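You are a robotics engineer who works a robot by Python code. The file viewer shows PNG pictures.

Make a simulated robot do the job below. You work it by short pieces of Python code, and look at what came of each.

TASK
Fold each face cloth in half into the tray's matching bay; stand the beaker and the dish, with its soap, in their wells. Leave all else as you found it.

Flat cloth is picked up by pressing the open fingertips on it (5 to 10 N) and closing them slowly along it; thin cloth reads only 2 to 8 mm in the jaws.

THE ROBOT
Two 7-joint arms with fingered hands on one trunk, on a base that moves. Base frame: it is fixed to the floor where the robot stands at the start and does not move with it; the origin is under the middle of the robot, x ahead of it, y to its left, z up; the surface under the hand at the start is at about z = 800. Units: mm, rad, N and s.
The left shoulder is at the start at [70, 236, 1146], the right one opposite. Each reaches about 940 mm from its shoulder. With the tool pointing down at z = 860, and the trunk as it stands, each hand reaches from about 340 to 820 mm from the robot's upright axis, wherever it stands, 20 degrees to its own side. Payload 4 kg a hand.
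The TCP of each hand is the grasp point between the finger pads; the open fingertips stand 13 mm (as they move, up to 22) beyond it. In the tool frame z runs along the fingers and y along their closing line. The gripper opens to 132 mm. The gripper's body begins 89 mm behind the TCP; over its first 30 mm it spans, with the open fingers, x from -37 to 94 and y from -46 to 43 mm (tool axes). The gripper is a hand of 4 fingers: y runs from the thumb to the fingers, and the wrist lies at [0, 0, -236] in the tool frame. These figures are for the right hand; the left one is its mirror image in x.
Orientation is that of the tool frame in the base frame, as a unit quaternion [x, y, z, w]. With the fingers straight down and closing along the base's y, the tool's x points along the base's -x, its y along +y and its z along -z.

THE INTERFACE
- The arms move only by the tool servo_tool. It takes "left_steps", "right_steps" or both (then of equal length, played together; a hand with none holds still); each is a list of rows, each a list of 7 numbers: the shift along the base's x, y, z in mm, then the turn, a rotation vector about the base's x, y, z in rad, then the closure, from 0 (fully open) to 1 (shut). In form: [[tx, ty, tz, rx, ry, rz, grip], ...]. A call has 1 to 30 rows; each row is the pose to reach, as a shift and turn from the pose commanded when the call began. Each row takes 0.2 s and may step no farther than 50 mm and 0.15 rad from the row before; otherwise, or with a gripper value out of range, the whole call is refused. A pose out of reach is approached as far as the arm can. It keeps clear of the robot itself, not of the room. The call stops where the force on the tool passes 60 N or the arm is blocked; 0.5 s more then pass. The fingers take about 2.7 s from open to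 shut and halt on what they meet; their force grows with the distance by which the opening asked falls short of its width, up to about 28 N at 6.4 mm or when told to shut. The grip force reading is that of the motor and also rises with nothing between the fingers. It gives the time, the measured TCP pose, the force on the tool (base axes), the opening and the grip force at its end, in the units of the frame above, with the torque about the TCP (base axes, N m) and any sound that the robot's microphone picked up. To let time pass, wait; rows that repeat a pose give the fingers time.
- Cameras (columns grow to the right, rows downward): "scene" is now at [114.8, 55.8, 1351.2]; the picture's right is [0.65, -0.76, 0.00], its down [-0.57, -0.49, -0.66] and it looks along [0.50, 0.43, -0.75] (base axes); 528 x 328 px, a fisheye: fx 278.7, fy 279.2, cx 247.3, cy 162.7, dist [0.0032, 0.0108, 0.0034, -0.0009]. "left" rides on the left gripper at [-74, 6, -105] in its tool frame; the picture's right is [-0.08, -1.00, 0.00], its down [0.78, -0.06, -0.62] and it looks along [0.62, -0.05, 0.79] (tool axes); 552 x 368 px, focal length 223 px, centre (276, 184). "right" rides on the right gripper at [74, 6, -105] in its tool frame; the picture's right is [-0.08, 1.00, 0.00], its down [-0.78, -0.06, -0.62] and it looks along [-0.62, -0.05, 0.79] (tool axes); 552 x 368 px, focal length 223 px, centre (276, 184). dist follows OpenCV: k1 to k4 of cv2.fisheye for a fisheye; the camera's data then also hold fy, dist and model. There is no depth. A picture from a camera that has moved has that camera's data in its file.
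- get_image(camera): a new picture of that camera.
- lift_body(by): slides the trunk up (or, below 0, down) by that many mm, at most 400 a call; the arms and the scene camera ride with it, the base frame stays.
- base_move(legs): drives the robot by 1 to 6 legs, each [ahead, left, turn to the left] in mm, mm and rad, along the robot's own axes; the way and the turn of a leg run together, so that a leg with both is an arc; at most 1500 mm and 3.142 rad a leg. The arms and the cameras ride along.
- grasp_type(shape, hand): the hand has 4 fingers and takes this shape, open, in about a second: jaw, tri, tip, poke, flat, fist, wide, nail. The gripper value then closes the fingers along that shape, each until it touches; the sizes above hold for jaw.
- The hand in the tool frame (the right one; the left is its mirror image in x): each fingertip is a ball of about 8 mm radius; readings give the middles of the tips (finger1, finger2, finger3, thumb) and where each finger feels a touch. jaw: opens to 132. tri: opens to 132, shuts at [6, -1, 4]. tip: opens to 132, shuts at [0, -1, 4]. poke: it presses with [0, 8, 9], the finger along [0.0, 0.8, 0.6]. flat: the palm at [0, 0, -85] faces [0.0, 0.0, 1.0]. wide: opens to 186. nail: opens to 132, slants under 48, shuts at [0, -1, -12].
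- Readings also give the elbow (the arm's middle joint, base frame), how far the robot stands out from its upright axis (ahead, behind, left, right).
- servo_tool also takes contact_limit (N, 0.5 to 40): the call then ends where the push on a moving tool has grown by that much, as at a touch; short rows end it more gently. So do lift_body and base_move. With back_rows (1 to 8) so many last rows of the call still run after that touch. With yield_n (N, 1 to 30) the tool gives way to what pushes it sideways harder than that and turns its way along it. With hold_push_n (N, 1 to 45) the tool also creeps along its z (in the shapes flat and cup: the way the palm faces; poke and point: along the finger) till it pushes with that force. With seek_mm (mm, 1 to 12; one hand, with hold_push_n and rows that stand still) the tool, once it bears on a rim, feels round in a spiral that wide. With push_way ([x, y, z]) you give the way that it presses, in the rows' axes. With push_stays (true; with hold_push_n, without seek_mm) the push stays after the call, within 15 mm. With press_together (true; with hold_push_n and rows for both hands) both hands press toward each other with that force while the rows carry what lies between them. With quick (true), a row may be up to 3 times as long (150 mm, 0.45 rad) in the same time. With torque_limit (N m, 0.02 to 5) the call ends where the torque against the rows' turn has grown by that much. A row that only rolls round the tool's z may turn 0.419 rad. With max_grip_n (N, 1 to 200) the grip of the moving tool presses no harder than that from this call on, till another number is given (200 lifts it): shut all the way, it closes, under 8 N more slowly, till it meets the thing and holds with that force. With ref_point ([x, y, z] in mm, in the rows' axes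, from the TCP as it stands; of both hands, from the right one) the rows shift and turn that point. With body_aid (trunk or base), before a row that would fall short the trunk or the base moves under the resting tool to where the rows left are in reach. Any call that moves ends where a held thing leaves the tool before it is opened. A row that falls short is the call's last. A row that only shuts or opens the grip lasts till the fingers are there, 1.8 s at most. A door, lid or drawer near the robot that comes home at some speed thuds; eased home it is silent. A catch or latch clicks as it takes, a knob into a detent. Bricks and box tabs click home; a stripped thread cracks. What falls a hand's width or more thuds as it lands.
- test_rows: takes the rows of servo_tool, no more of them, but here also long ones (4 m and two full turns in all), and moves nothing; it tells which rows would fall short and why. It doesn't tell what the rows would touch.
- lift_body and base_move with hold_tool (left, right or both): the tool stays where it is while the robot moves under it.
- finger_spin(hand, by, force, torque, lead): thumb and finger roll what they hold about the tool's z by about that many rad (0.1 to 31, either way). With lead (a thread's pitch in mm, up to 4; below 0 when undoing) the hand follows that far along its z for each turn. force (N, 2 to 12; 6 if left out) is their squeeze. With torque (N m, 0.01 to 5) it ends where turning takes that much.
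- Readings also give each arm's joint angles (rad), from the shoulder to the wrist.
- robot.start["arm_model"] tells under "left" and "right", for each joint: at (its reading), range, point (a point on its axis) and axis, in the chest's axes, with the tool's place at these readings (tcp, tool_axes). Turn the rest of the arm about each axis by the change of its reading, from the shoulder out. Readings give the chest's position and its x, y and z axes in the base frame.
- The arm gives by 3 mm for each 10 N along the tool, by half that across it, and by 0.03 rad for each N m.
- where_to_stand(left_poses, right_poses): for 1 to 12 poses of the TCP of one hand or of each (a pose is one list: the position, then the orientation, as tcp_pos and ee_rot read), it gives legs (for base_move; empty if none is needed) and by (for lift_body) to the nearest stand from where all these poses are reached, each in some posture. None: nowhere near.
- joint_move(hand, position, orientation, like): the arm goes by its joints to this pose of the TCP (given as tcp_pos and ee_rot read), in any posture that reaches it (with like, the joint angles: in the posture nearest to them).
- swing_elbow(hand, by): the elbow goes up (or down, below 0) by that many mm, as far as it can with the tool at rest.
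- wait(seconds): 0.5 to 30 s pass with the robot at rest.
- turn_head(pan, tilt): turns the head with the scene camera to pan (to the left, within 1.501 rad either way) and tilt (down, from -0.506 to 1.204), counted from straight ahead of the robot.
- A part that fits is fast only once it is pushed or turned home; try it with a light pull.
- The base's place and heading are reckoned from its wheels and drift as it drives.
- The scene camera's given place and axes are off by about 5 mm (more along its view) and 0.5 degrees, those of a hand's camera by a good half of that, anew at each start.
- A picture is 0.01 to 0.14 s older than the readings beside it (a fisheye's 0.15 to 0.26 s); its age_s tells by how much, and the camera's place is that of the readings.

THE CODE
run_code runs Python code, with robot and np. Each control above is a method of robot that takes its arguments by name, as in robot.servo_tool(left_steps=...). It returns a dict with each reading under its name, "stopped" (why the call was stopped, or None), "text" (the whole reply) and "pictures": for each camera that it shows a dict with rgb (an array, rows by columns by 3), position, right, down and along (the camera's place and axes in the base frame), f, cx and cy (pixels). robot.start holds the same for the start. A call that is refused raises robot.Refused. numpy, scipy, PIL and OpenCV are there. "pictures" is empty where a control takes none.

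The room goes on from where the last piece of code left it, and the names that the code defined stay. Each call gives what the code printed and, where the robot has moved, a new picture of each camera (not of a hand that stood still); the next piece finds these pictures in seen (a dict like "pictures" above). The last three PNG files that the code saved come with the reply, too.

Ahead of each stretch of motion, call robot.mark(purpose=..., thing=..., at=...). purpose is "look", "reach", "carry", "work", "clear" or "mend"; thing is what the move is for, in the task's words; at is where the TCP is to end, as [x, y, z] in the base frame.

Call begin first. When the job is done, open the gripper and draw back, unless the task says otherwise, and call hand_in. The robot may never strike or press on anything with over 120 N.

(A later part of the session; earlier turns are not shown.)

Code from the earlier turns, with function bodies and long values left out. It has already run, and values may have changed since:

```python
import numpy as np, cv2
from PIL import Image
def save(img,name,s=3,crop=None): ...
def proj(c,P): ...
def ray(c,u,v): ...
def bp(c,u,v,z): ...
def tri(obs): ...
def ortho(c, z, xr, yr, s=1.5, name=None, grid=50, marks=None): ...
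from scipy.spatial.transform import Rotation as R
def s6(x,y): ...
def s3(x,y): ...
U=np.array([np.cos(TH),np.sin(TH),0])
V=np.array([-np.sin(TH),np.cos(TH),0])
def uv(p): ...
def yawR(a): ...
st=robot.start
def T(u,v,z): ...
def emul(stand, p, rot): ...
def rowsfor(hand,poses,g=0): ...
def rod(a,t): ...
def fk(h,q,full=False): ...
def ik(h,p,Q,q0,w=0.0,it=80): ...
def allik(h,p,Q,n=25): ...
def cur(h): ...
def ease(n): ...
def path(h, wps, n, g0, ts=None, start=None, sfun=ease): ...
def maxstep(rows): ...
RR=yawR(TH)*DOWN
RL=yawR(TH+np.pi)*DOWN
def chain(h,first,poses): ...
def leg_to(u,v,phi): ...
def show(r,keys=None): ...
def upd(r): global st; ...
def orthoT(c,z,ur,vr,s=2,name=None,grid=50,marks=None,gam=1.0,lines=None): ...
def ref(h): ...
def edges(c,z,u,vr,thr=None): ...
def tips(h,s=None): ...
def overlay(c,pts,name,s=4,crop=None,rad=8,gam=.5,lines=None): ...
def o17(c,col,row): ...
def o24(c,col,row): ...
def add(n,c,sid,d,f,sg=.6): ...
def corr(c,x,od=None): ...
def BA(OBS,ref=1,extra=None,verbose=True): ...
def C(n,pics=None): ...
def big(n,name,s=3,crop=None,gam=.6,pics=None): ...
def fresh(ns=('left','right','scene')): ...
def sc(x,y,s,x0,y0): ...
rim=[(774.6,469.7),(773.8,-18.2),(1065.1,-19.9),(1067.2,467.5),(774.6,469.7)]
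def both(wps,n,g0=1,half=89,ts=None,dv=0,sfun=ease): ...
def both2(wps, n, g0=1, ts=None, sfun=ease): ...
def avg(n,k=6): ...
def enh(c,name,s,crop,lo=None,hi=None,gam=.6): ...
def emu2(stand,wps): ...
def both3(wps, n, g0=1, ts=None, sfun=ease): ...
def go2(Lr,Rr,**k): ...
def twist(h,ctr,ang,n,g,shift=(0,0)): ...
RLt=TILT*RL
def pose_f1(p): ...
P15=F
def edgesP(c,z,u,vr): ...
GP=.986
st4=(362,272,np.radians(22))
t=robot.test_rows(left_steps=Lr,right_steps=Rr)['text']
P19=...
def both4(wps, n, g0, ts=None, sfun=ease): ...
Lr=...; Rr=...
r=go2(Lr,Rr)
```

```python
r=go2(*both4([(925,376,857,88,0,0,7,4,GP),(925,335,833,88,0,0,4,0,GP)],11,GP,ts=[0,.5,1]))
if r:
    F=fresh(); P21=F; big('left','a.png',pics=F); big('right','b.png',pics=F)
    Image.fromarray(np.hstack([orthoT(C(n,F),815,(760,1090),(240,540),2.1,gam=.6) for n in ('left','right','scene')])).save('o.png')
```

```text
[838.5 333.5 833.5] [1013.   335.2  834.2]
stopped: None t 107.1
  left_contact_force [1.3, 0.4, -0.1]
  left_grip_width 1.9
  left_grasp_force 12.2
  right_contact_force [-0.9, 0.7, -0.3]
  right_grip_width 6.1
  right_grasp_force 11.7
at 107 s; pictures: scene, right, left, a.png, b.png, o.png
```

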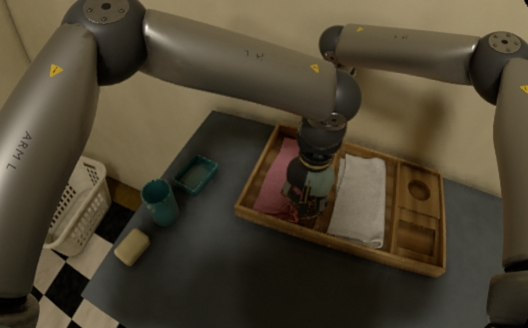

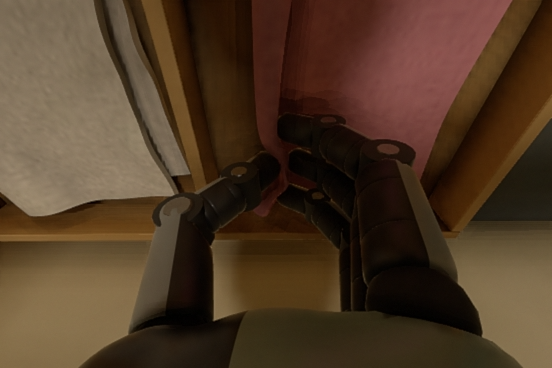

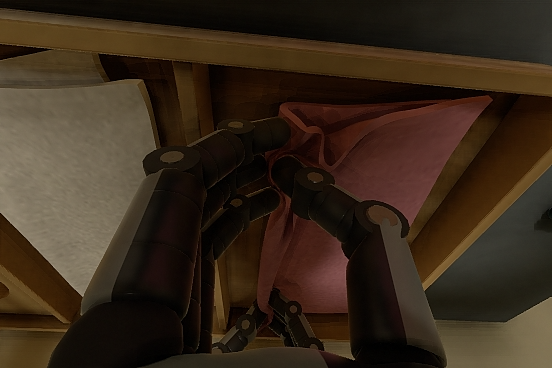

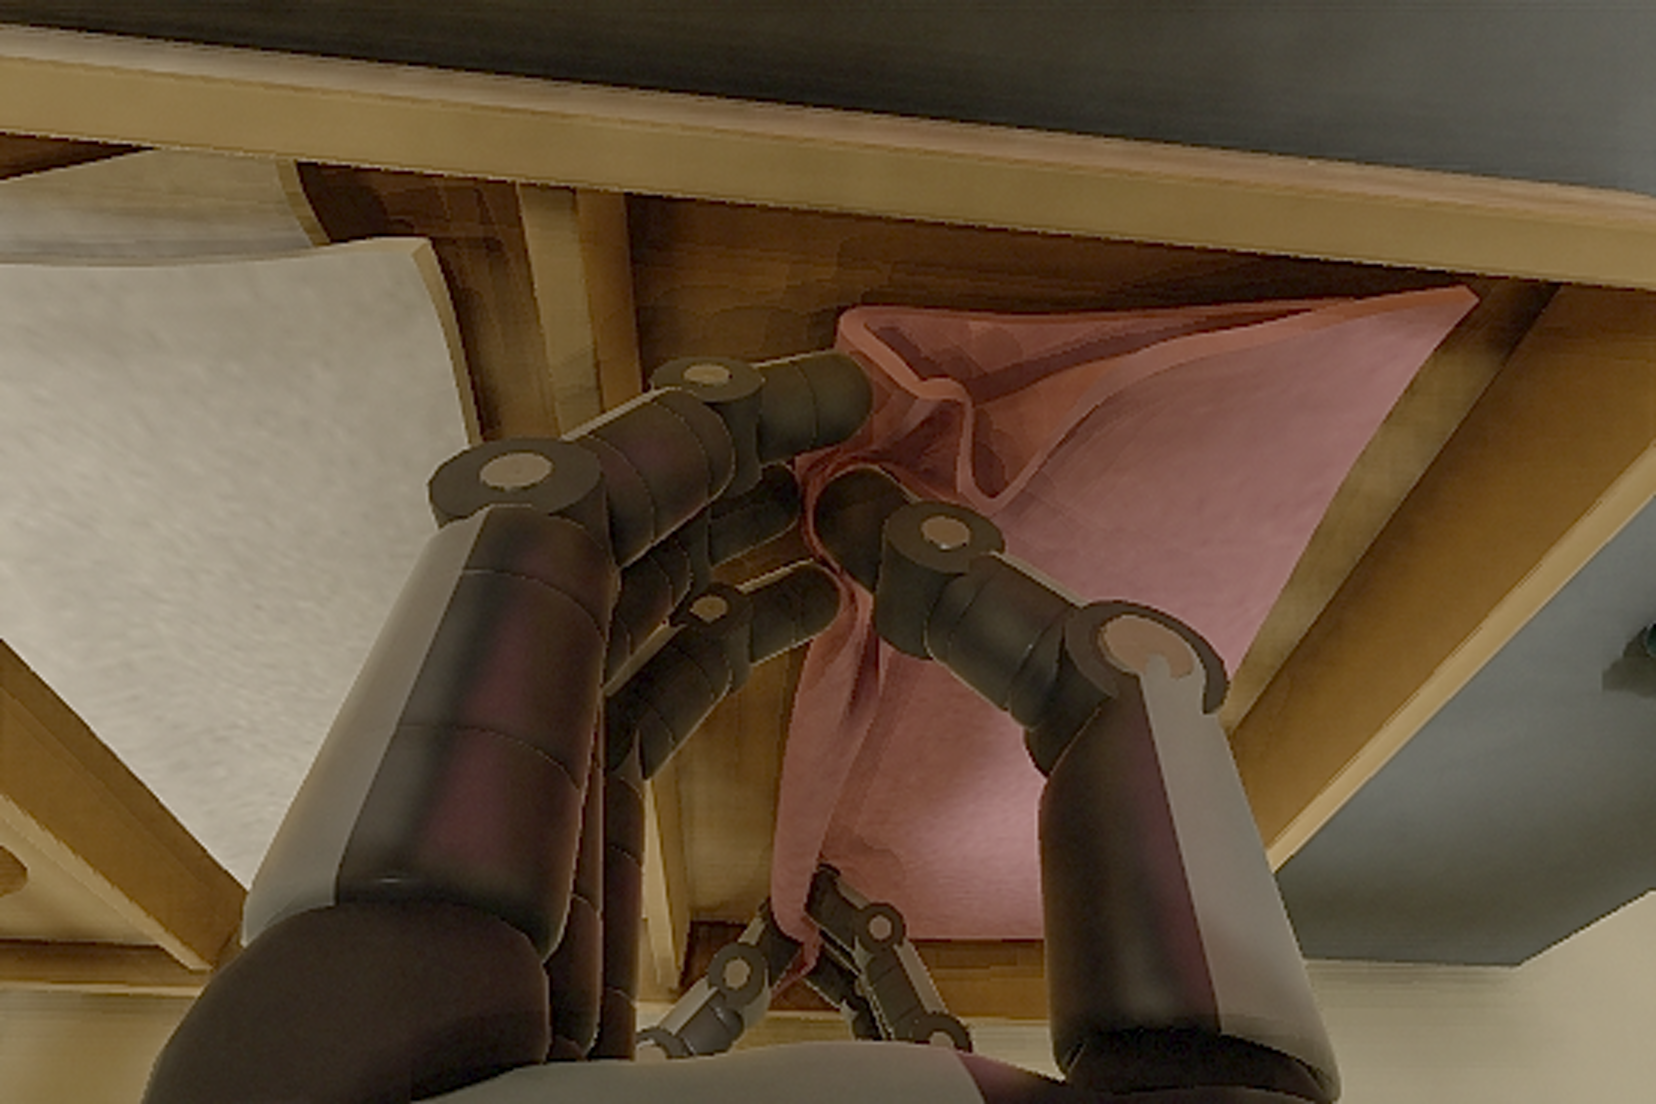

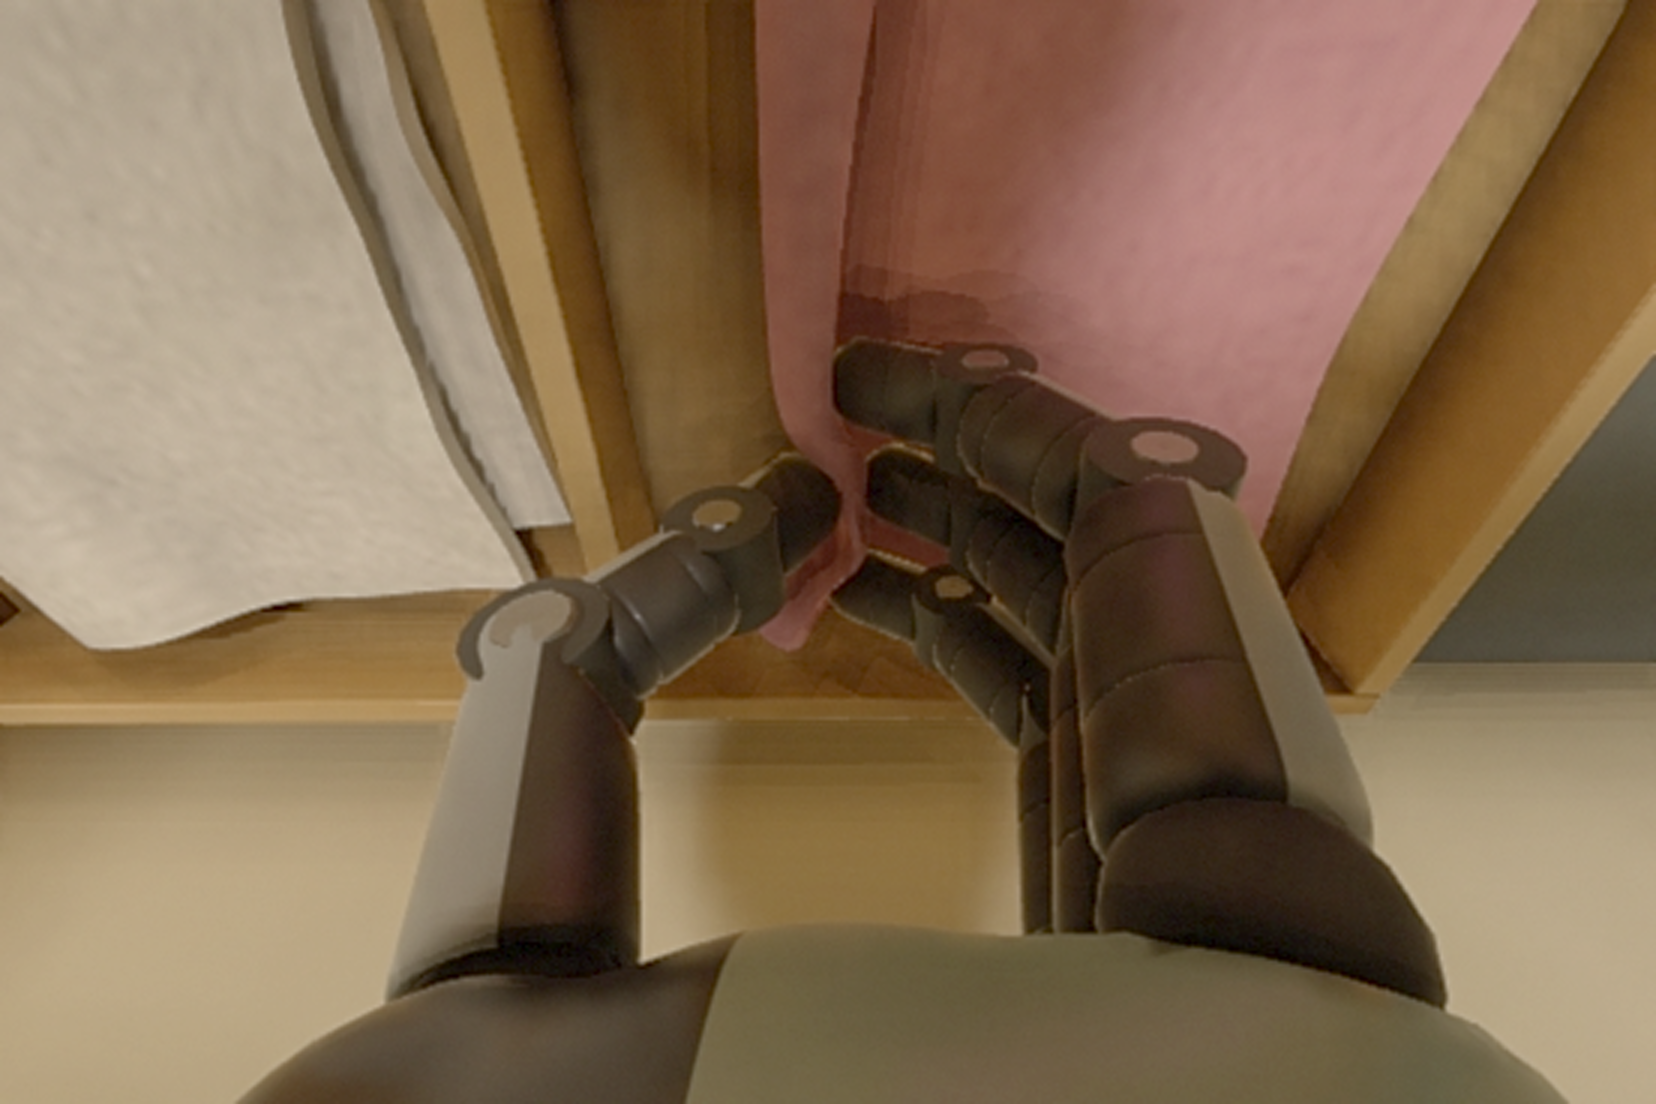

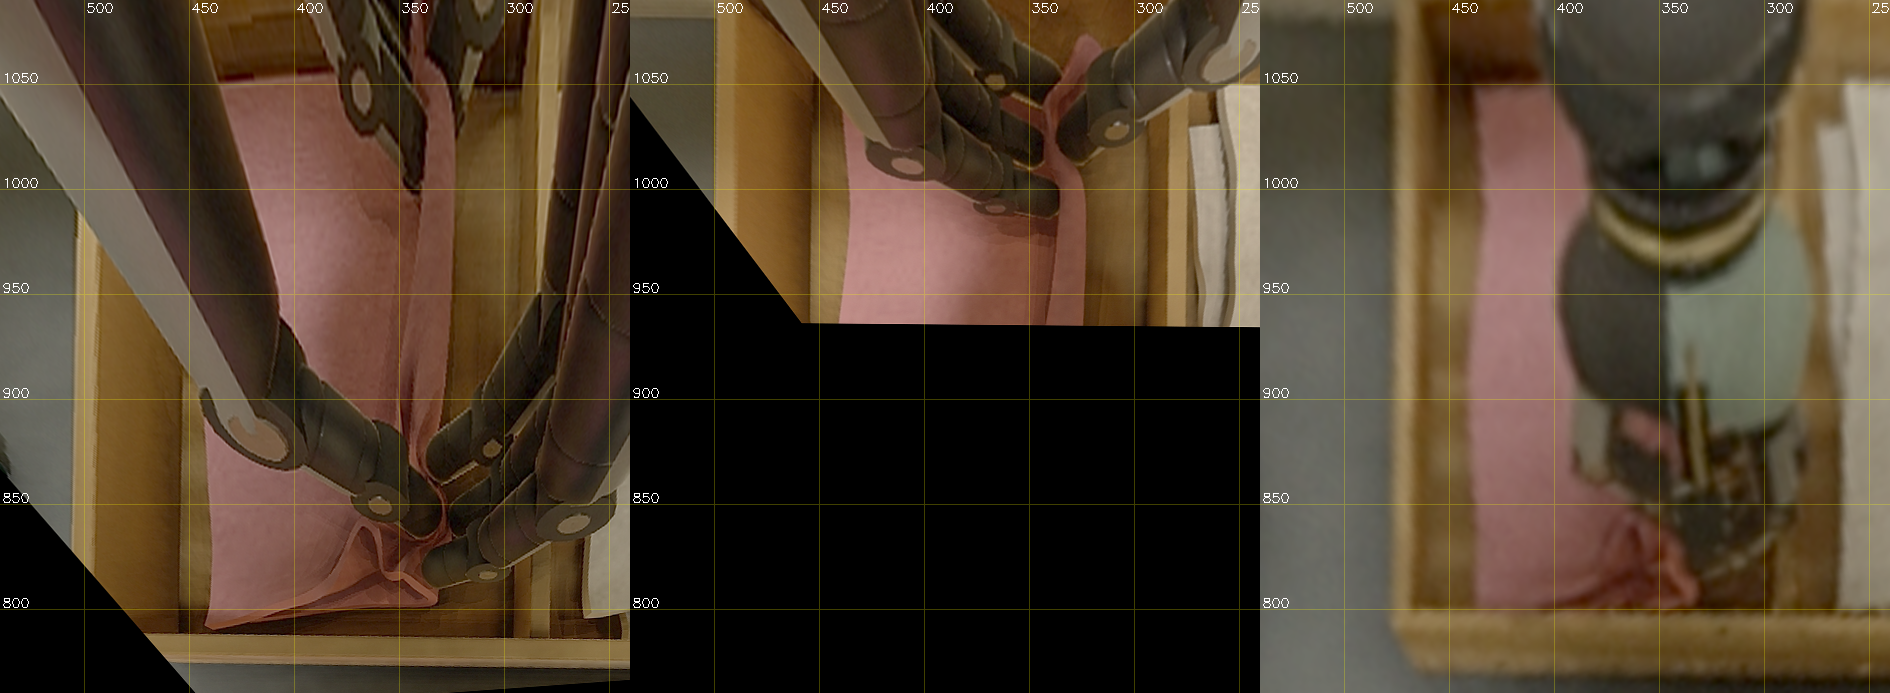

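```python
robot.mark(purpose='clear',thing='pink face cloth',at=list(map(float,T(1013,331,850))))
r=go2(*both4([(925.5,334.5,836,87.5,0,0,4,0,.82),(925.5,331,850,87.5,0,0,4,0,.76)],7,GP,ts=[0,.55,1],sfun=lambda n:np.arange(1,n+1)/n))
if r:
    F=fresh(); P22=F; big('left','a.png',pics=F); big('right','b.png',pics=F)
    Image.fromarray(np.hstack([orthoT(C(n,F),815,(760,1090),(240,540),2.1,gam=.6) for n in ('left','right','scene')])).save('o.png')
```

```text
[837.7 333.4 848.5] [1013.9  331.3  850.2]
stopped: None t 109.0
  left_contact_force [0.6, 0.9, 0.1]
  left_grip_width 30.8
  left_grasp_force 0.1
  right_contact_force [-0.3, -0.4, -0.7]
  right_grip_width 29.2
  right_grasp_force 0.1
at 109 s; pictures: scene, right, left, a.png, b.png, o.png
```

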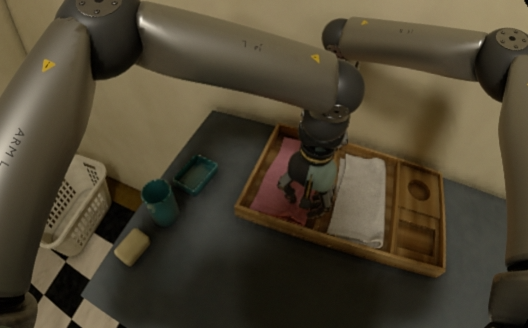

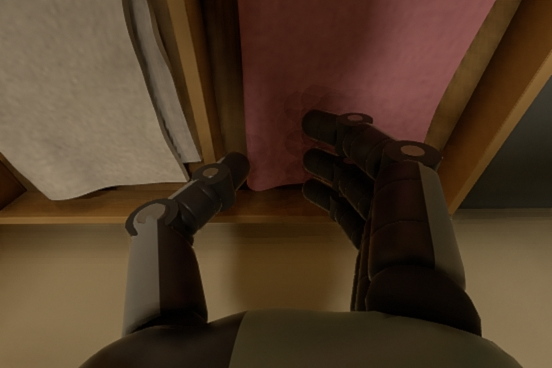

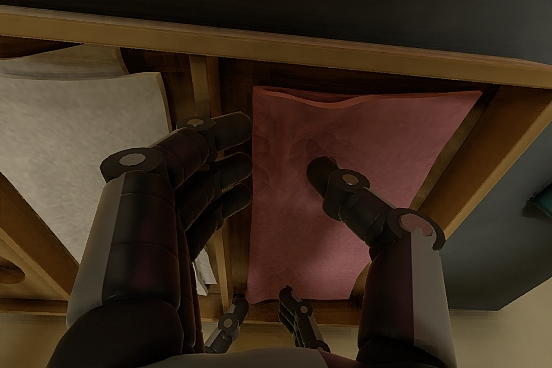

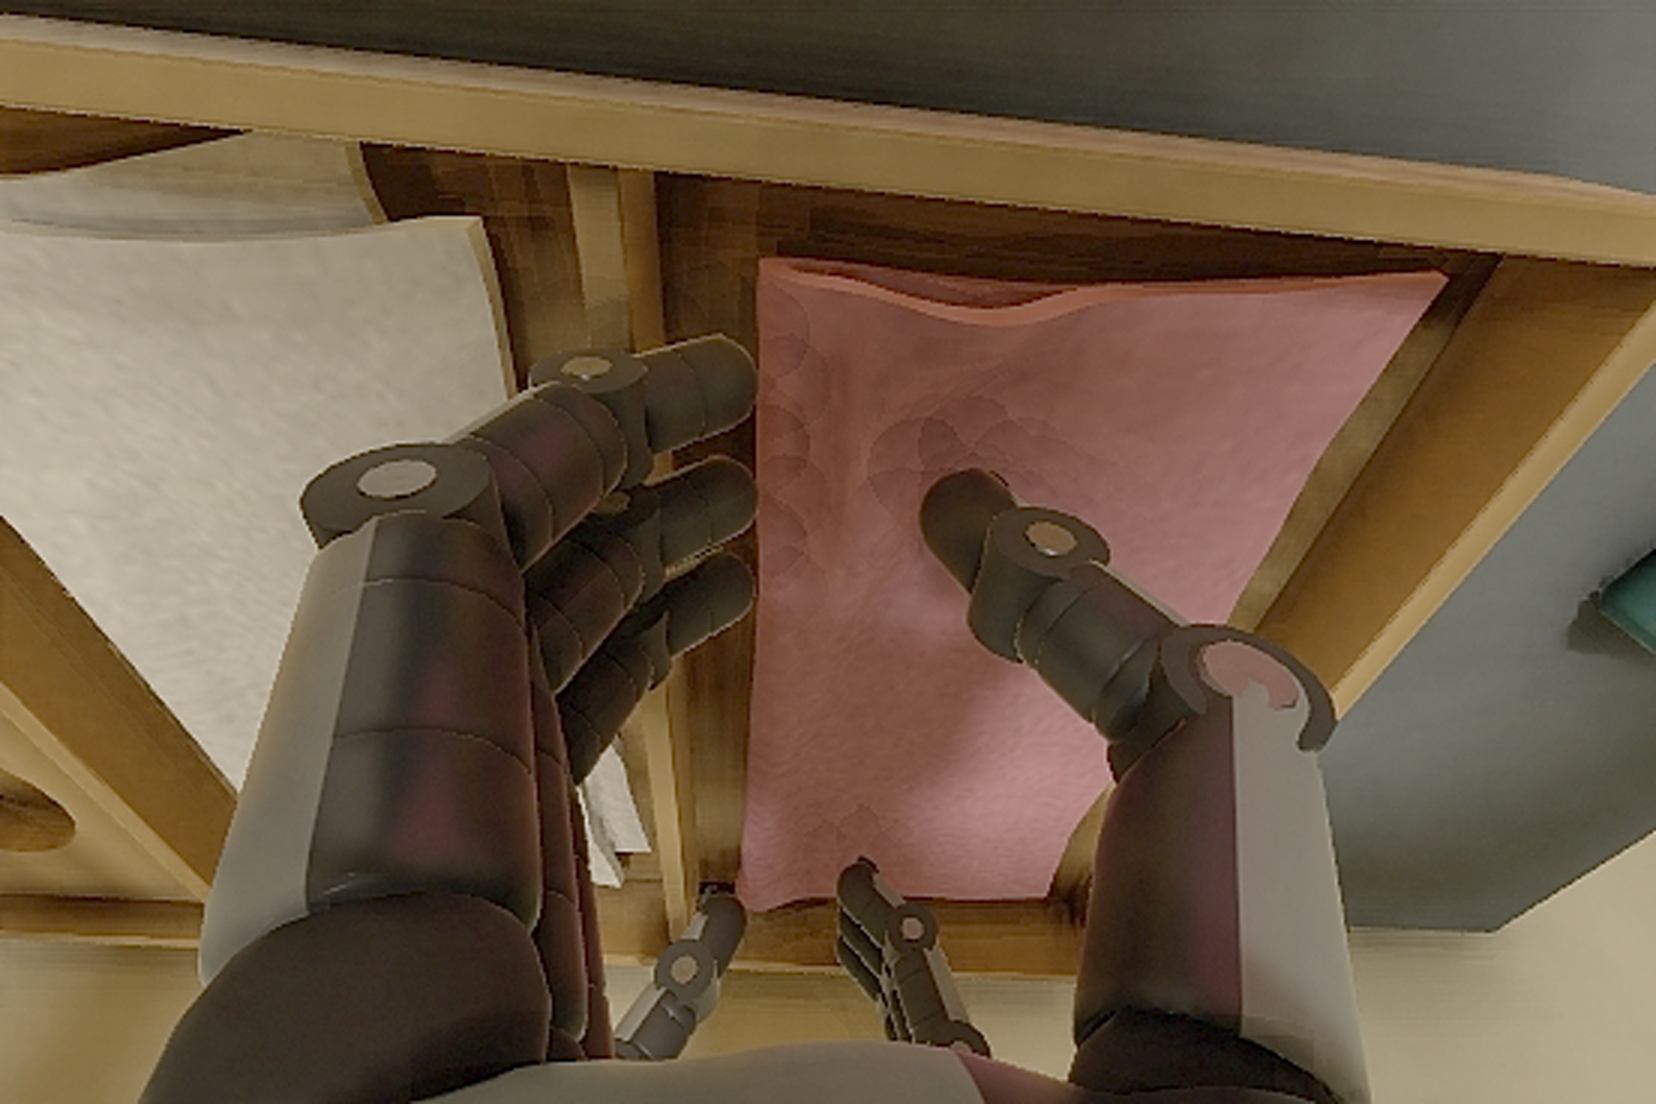

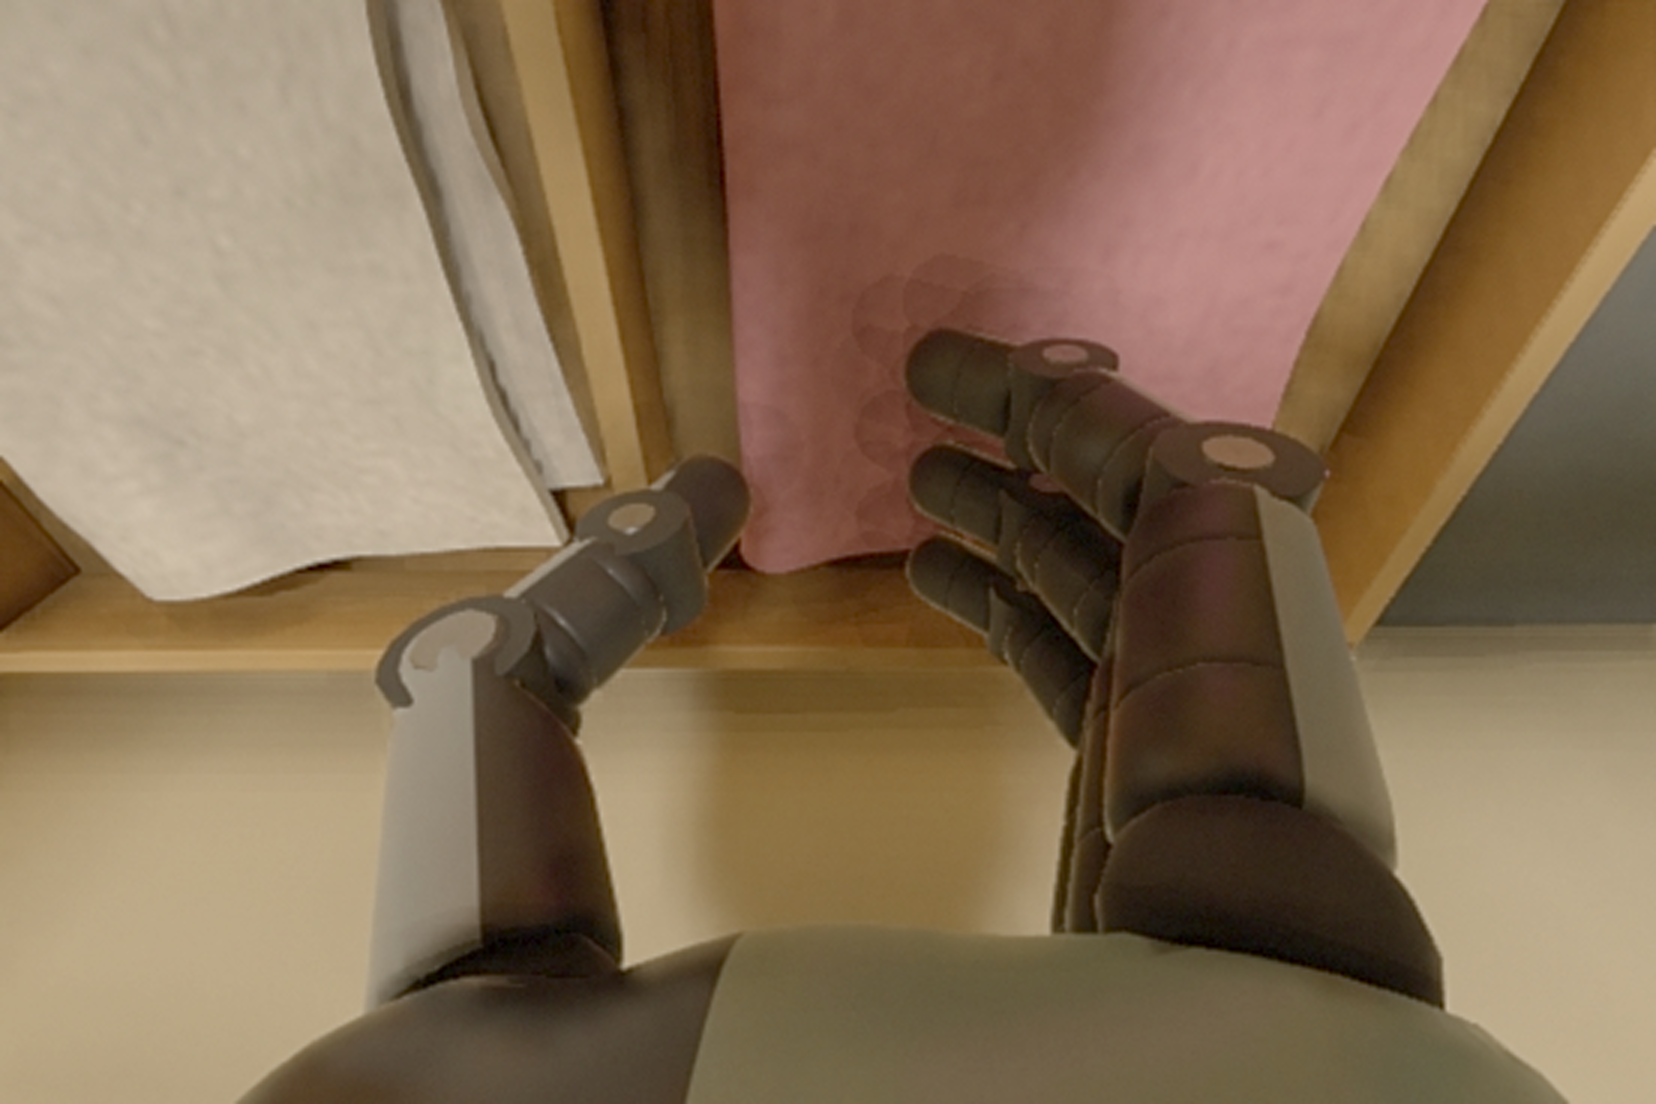

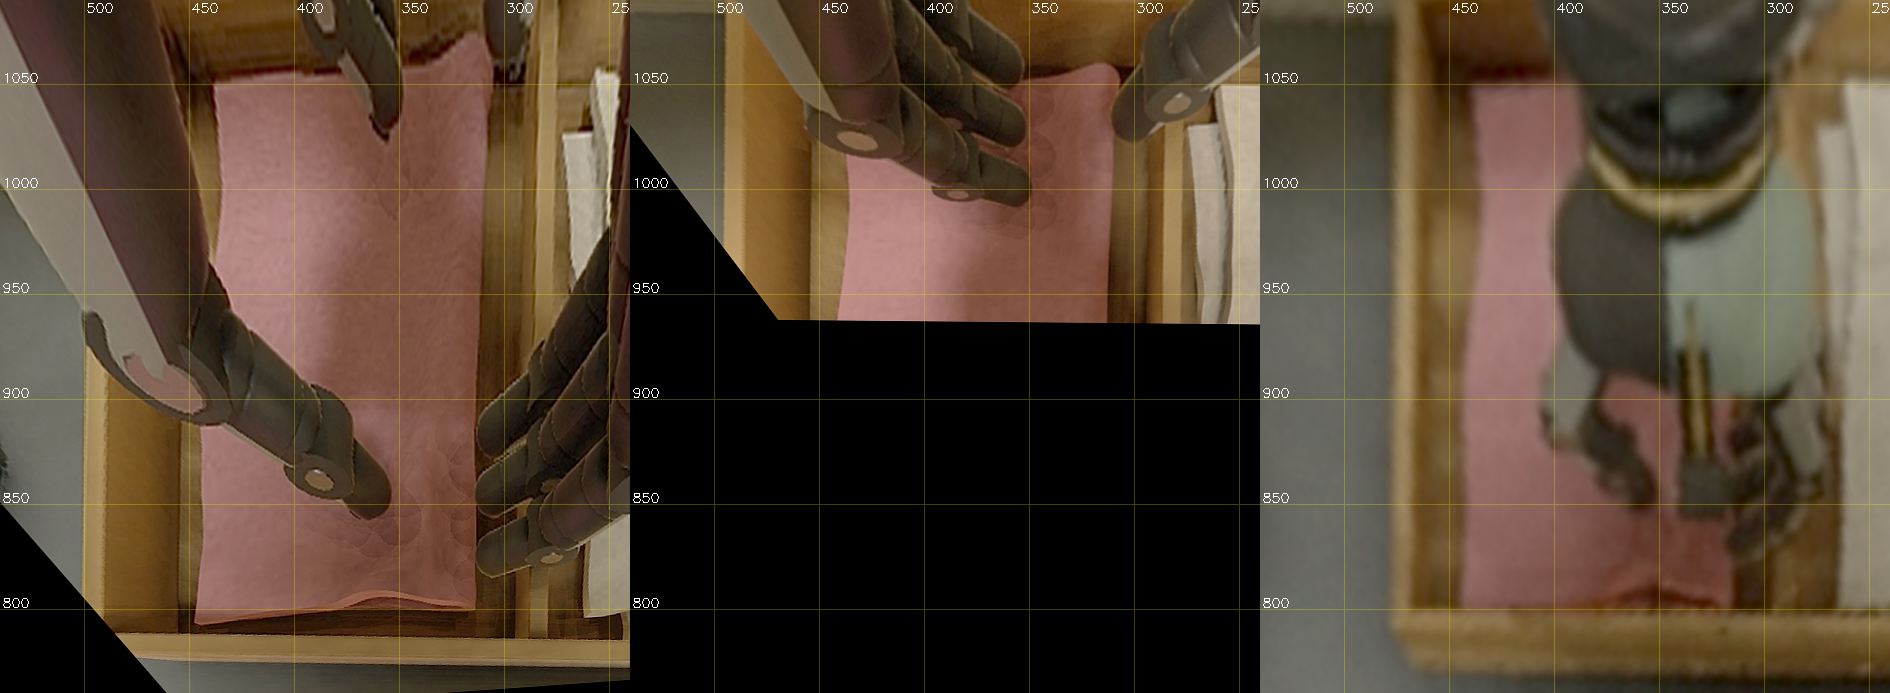

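```python
A={n:avg(n,4) for n in ('left','right')}
Image.fromarray(np.hstack([orthoT(C('right',A),813,(930,1070),(230,320),6,gam=.6,grid=10),orthoT(C('left',A),813,(770,910),(220,310),6,gam=.6,grid=10)])).save('o.png')
Image.fromarray(orthoT(C('right',P19),813,(770,1070),(110,320),4,gam=.6,grid=10)).save('o2.png')
Image.fromarray(orthoT(C('right',P15),813,(770,1070),(110,320),4,gam=.6,grid=10)).save('o3.png')
print(uv(C('right',A)['position']),uv(C('left',A)['position']))
```

```text
[939.4 331.3 958.3] [764.2 326.  951.2]
at 109 s; pictures: o.png, o2.png, o3.png
```

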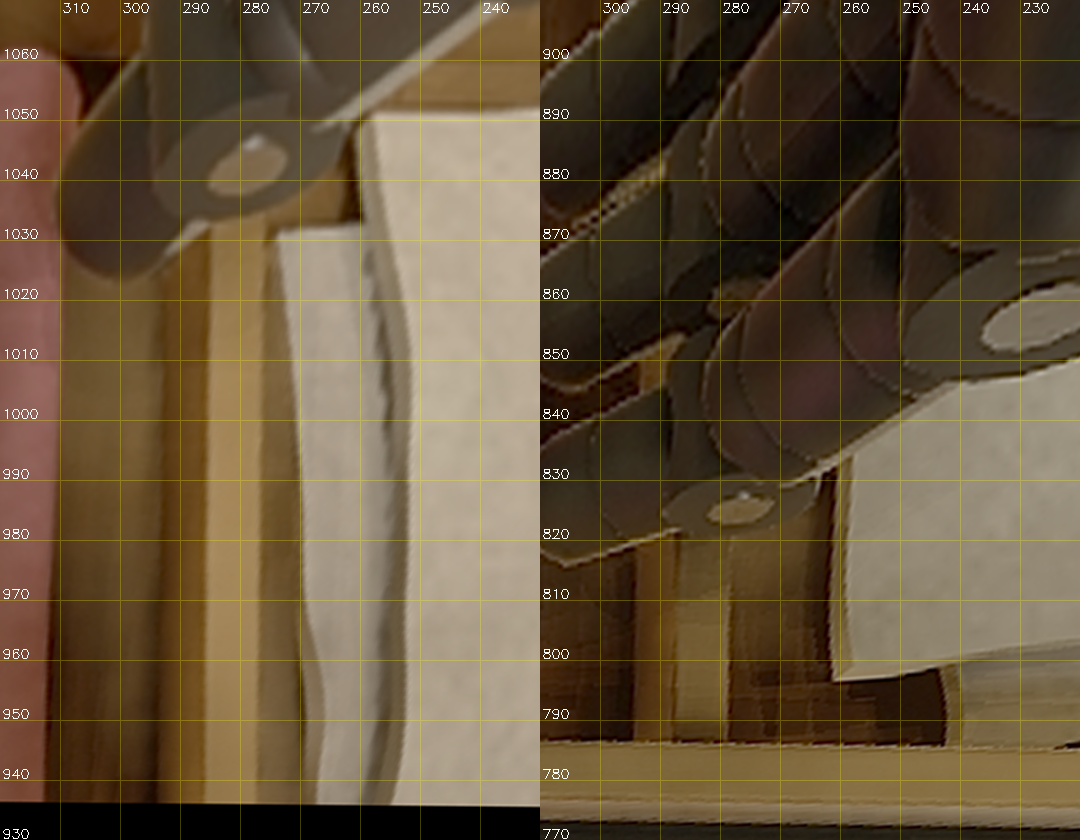

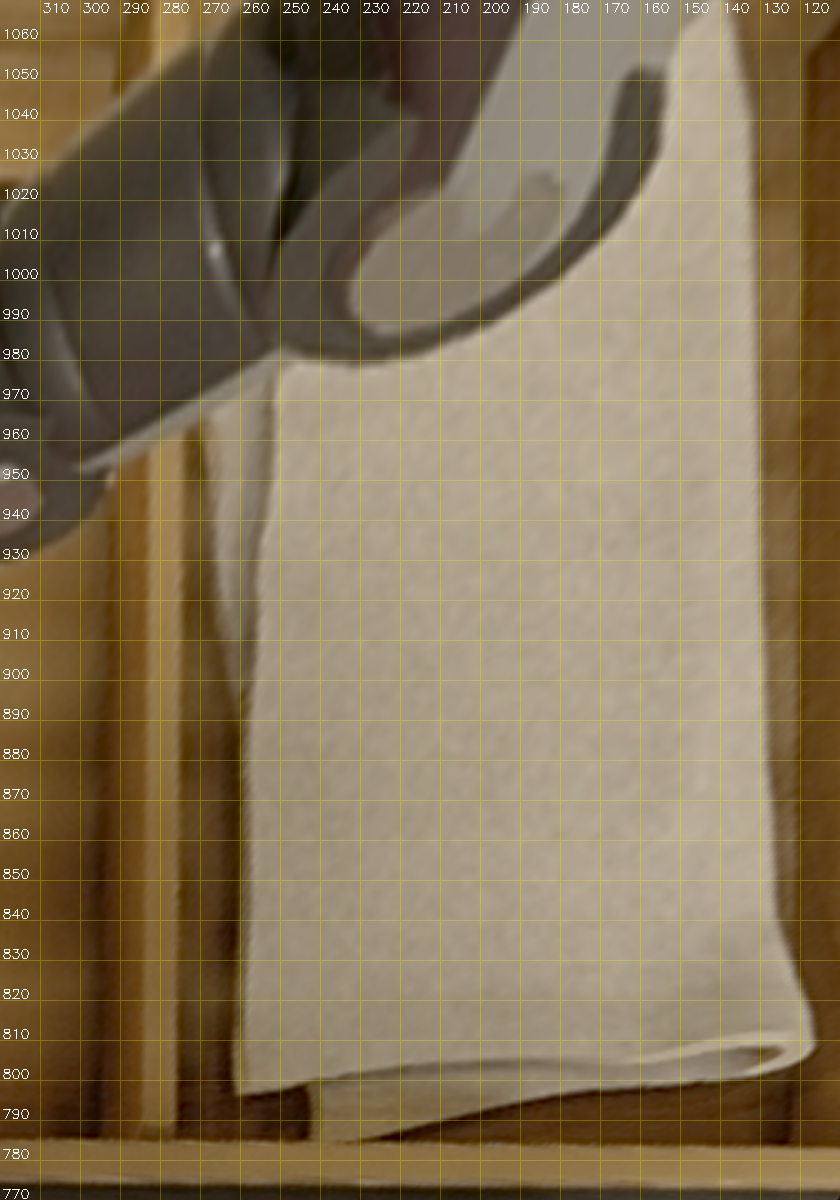

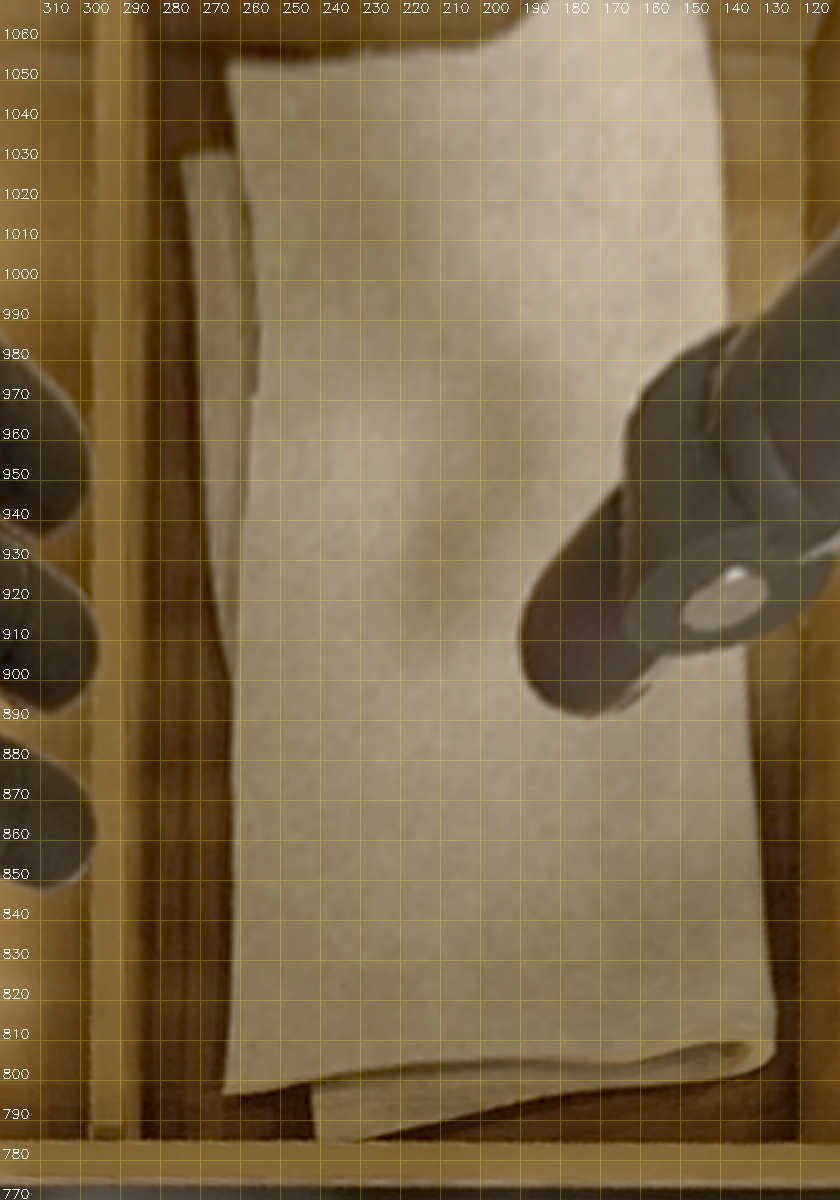

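```python
robot.mark(purpose='mend',thing='white face cloth',at=list(map(float,T(1018,303,833))))
RLp=R.from_rotvec(U*np.radians(8))*RLt; RRp=R.from_rotvec(U*np.radians(18))*RR
f1=np.array([-23,30.4,5.]); th=np.array([0,-36,4.3])
def viaL(p): return p-RLp.apply(f1)
def viaR(p): return p-RRp.apply(th)
Lr=path('left',[(viaL(T(821,258,846)),RLp,.66),(viaL(T(820,257,823)),RLp,.66)],11,.76,ts=[0,.68,1])
Rr=path('right',[(viaR(T(1008,270,848)),RRp,.6),(viaR(T(1008,268.5,824)),RRp,.6)],11,.76,ts=[0,.68,1])
for h,rows in (('left',Lr),('right',Rr)):
    p0,r0=cur(h); ft=np.array(st[h+'_fingertips'])
    for row in rows[::2]:
        o=132*(1-row[6])/2; f=np.array([[-23,8+o,5],[23,8+o,5],[0,-10-o,4]])
        print(h,[uv(q) for q in p0+row[:3]+(R.from_rotvec(row[3:6])*r0).apply(f)])
r=go2(Lr,Rr)
if r:
    print([uv(p) for p in tips('left')]);print([uv(p) for p in tips('right')])
    F=fresh(); big('left','a.png',pics=F); big('right','b.png',pics=F)
    Image.fromarray(np.hstack([orthoT(C('right',F),813,(930,1070),(230,320),6,gam=.6,grid=10,marks=[uv(tips('right')[3])]),orthoT(C('left',F),813,(770,910),(220,310),6,gam=.6,grid=10,marks=[uv(tips('left')[0])])])).save('o.png')
```

```text
left [array([815.1, 304.1, 845. ]), array([861.1, 303.9, 847.2]), array([838.3, 355. , 847.9])]
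left [array([817.2, 285.4, 847.8]), array([862. , 284.3, 857.9]), array([839.9, 340.6, 857.6])]
left [array([819.9, 266.4, 847.3]), array([862.3, 264.1, 865.1]), array([841. , 325.6, 864.3])]
left [array([821., 258., 846.]), array([862. , 255.1, 866.7]), array([841. , 318.6, 866. ])]
left [array([820.5, 257. , 834.7]), array([861.5, 254.1, 855.3]), array([840.6, 317.7, 854.6])]
left [array([820., 257., 823.]), array([861. , 254.1, 843.7]), array([840. , 317.7, 843. ])]
right [array([1034.6,  355. ,  848.6]), array([988.7, 352. , 848.4]), array([1015. ,  301.7,  847.5])]
right [array([1033. ,  348.6,  858.4]), array([987. , 346.9, 858.2]), array([1012.3,  288.6,  850.3])]
right [array([1031.6,  341.4,  866.5]), array([985.6, 340.9, 866.4]), array([1009.3,  275.7,  849.6])]
right [array([1031. ,  337.2,  869.1]), array([985. , 337.2, 869.1]), array([1008. ,  269.5,  848.2])]
right [array([1031. ,  335.9,  857.2]), array([985. , 335.9, 857.2]), array([1008. ,  268.3,  836.2])]
right [array([1031. ,  335.7,  845.1]), array([985. , 335.7, 845.1]), array([1008. ,  268. ,  824.2])]
[840.  285.1 840.6] [1007.6  300.9  838.4]
stopped: None t 111.5
  left_contact_force [0.2, -0.2, -0.6]
  left_grip_width 43.5
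  left_grasp_force 0.1
  right_contact_force [-0.2, -0.5, -0.3]
  right_grip_width 51.9
  right_grasp_force 0.0
[array([822. , 257.9, 820.6]), array([841.8, 255.6, 832.1]), array([862.3, 254.6, 842.5]), array([842. , 317.3, 841.6])]
[array([985.5, 335.4, 844.7]), array([1008.8,  334.9,  843.4]), array([1030.5,  334.8,  843.8]), array([1007.4,  267.6,  823.3])]
at 111 s; pictures: scene, right, left, a.png, b.png, o.png
```

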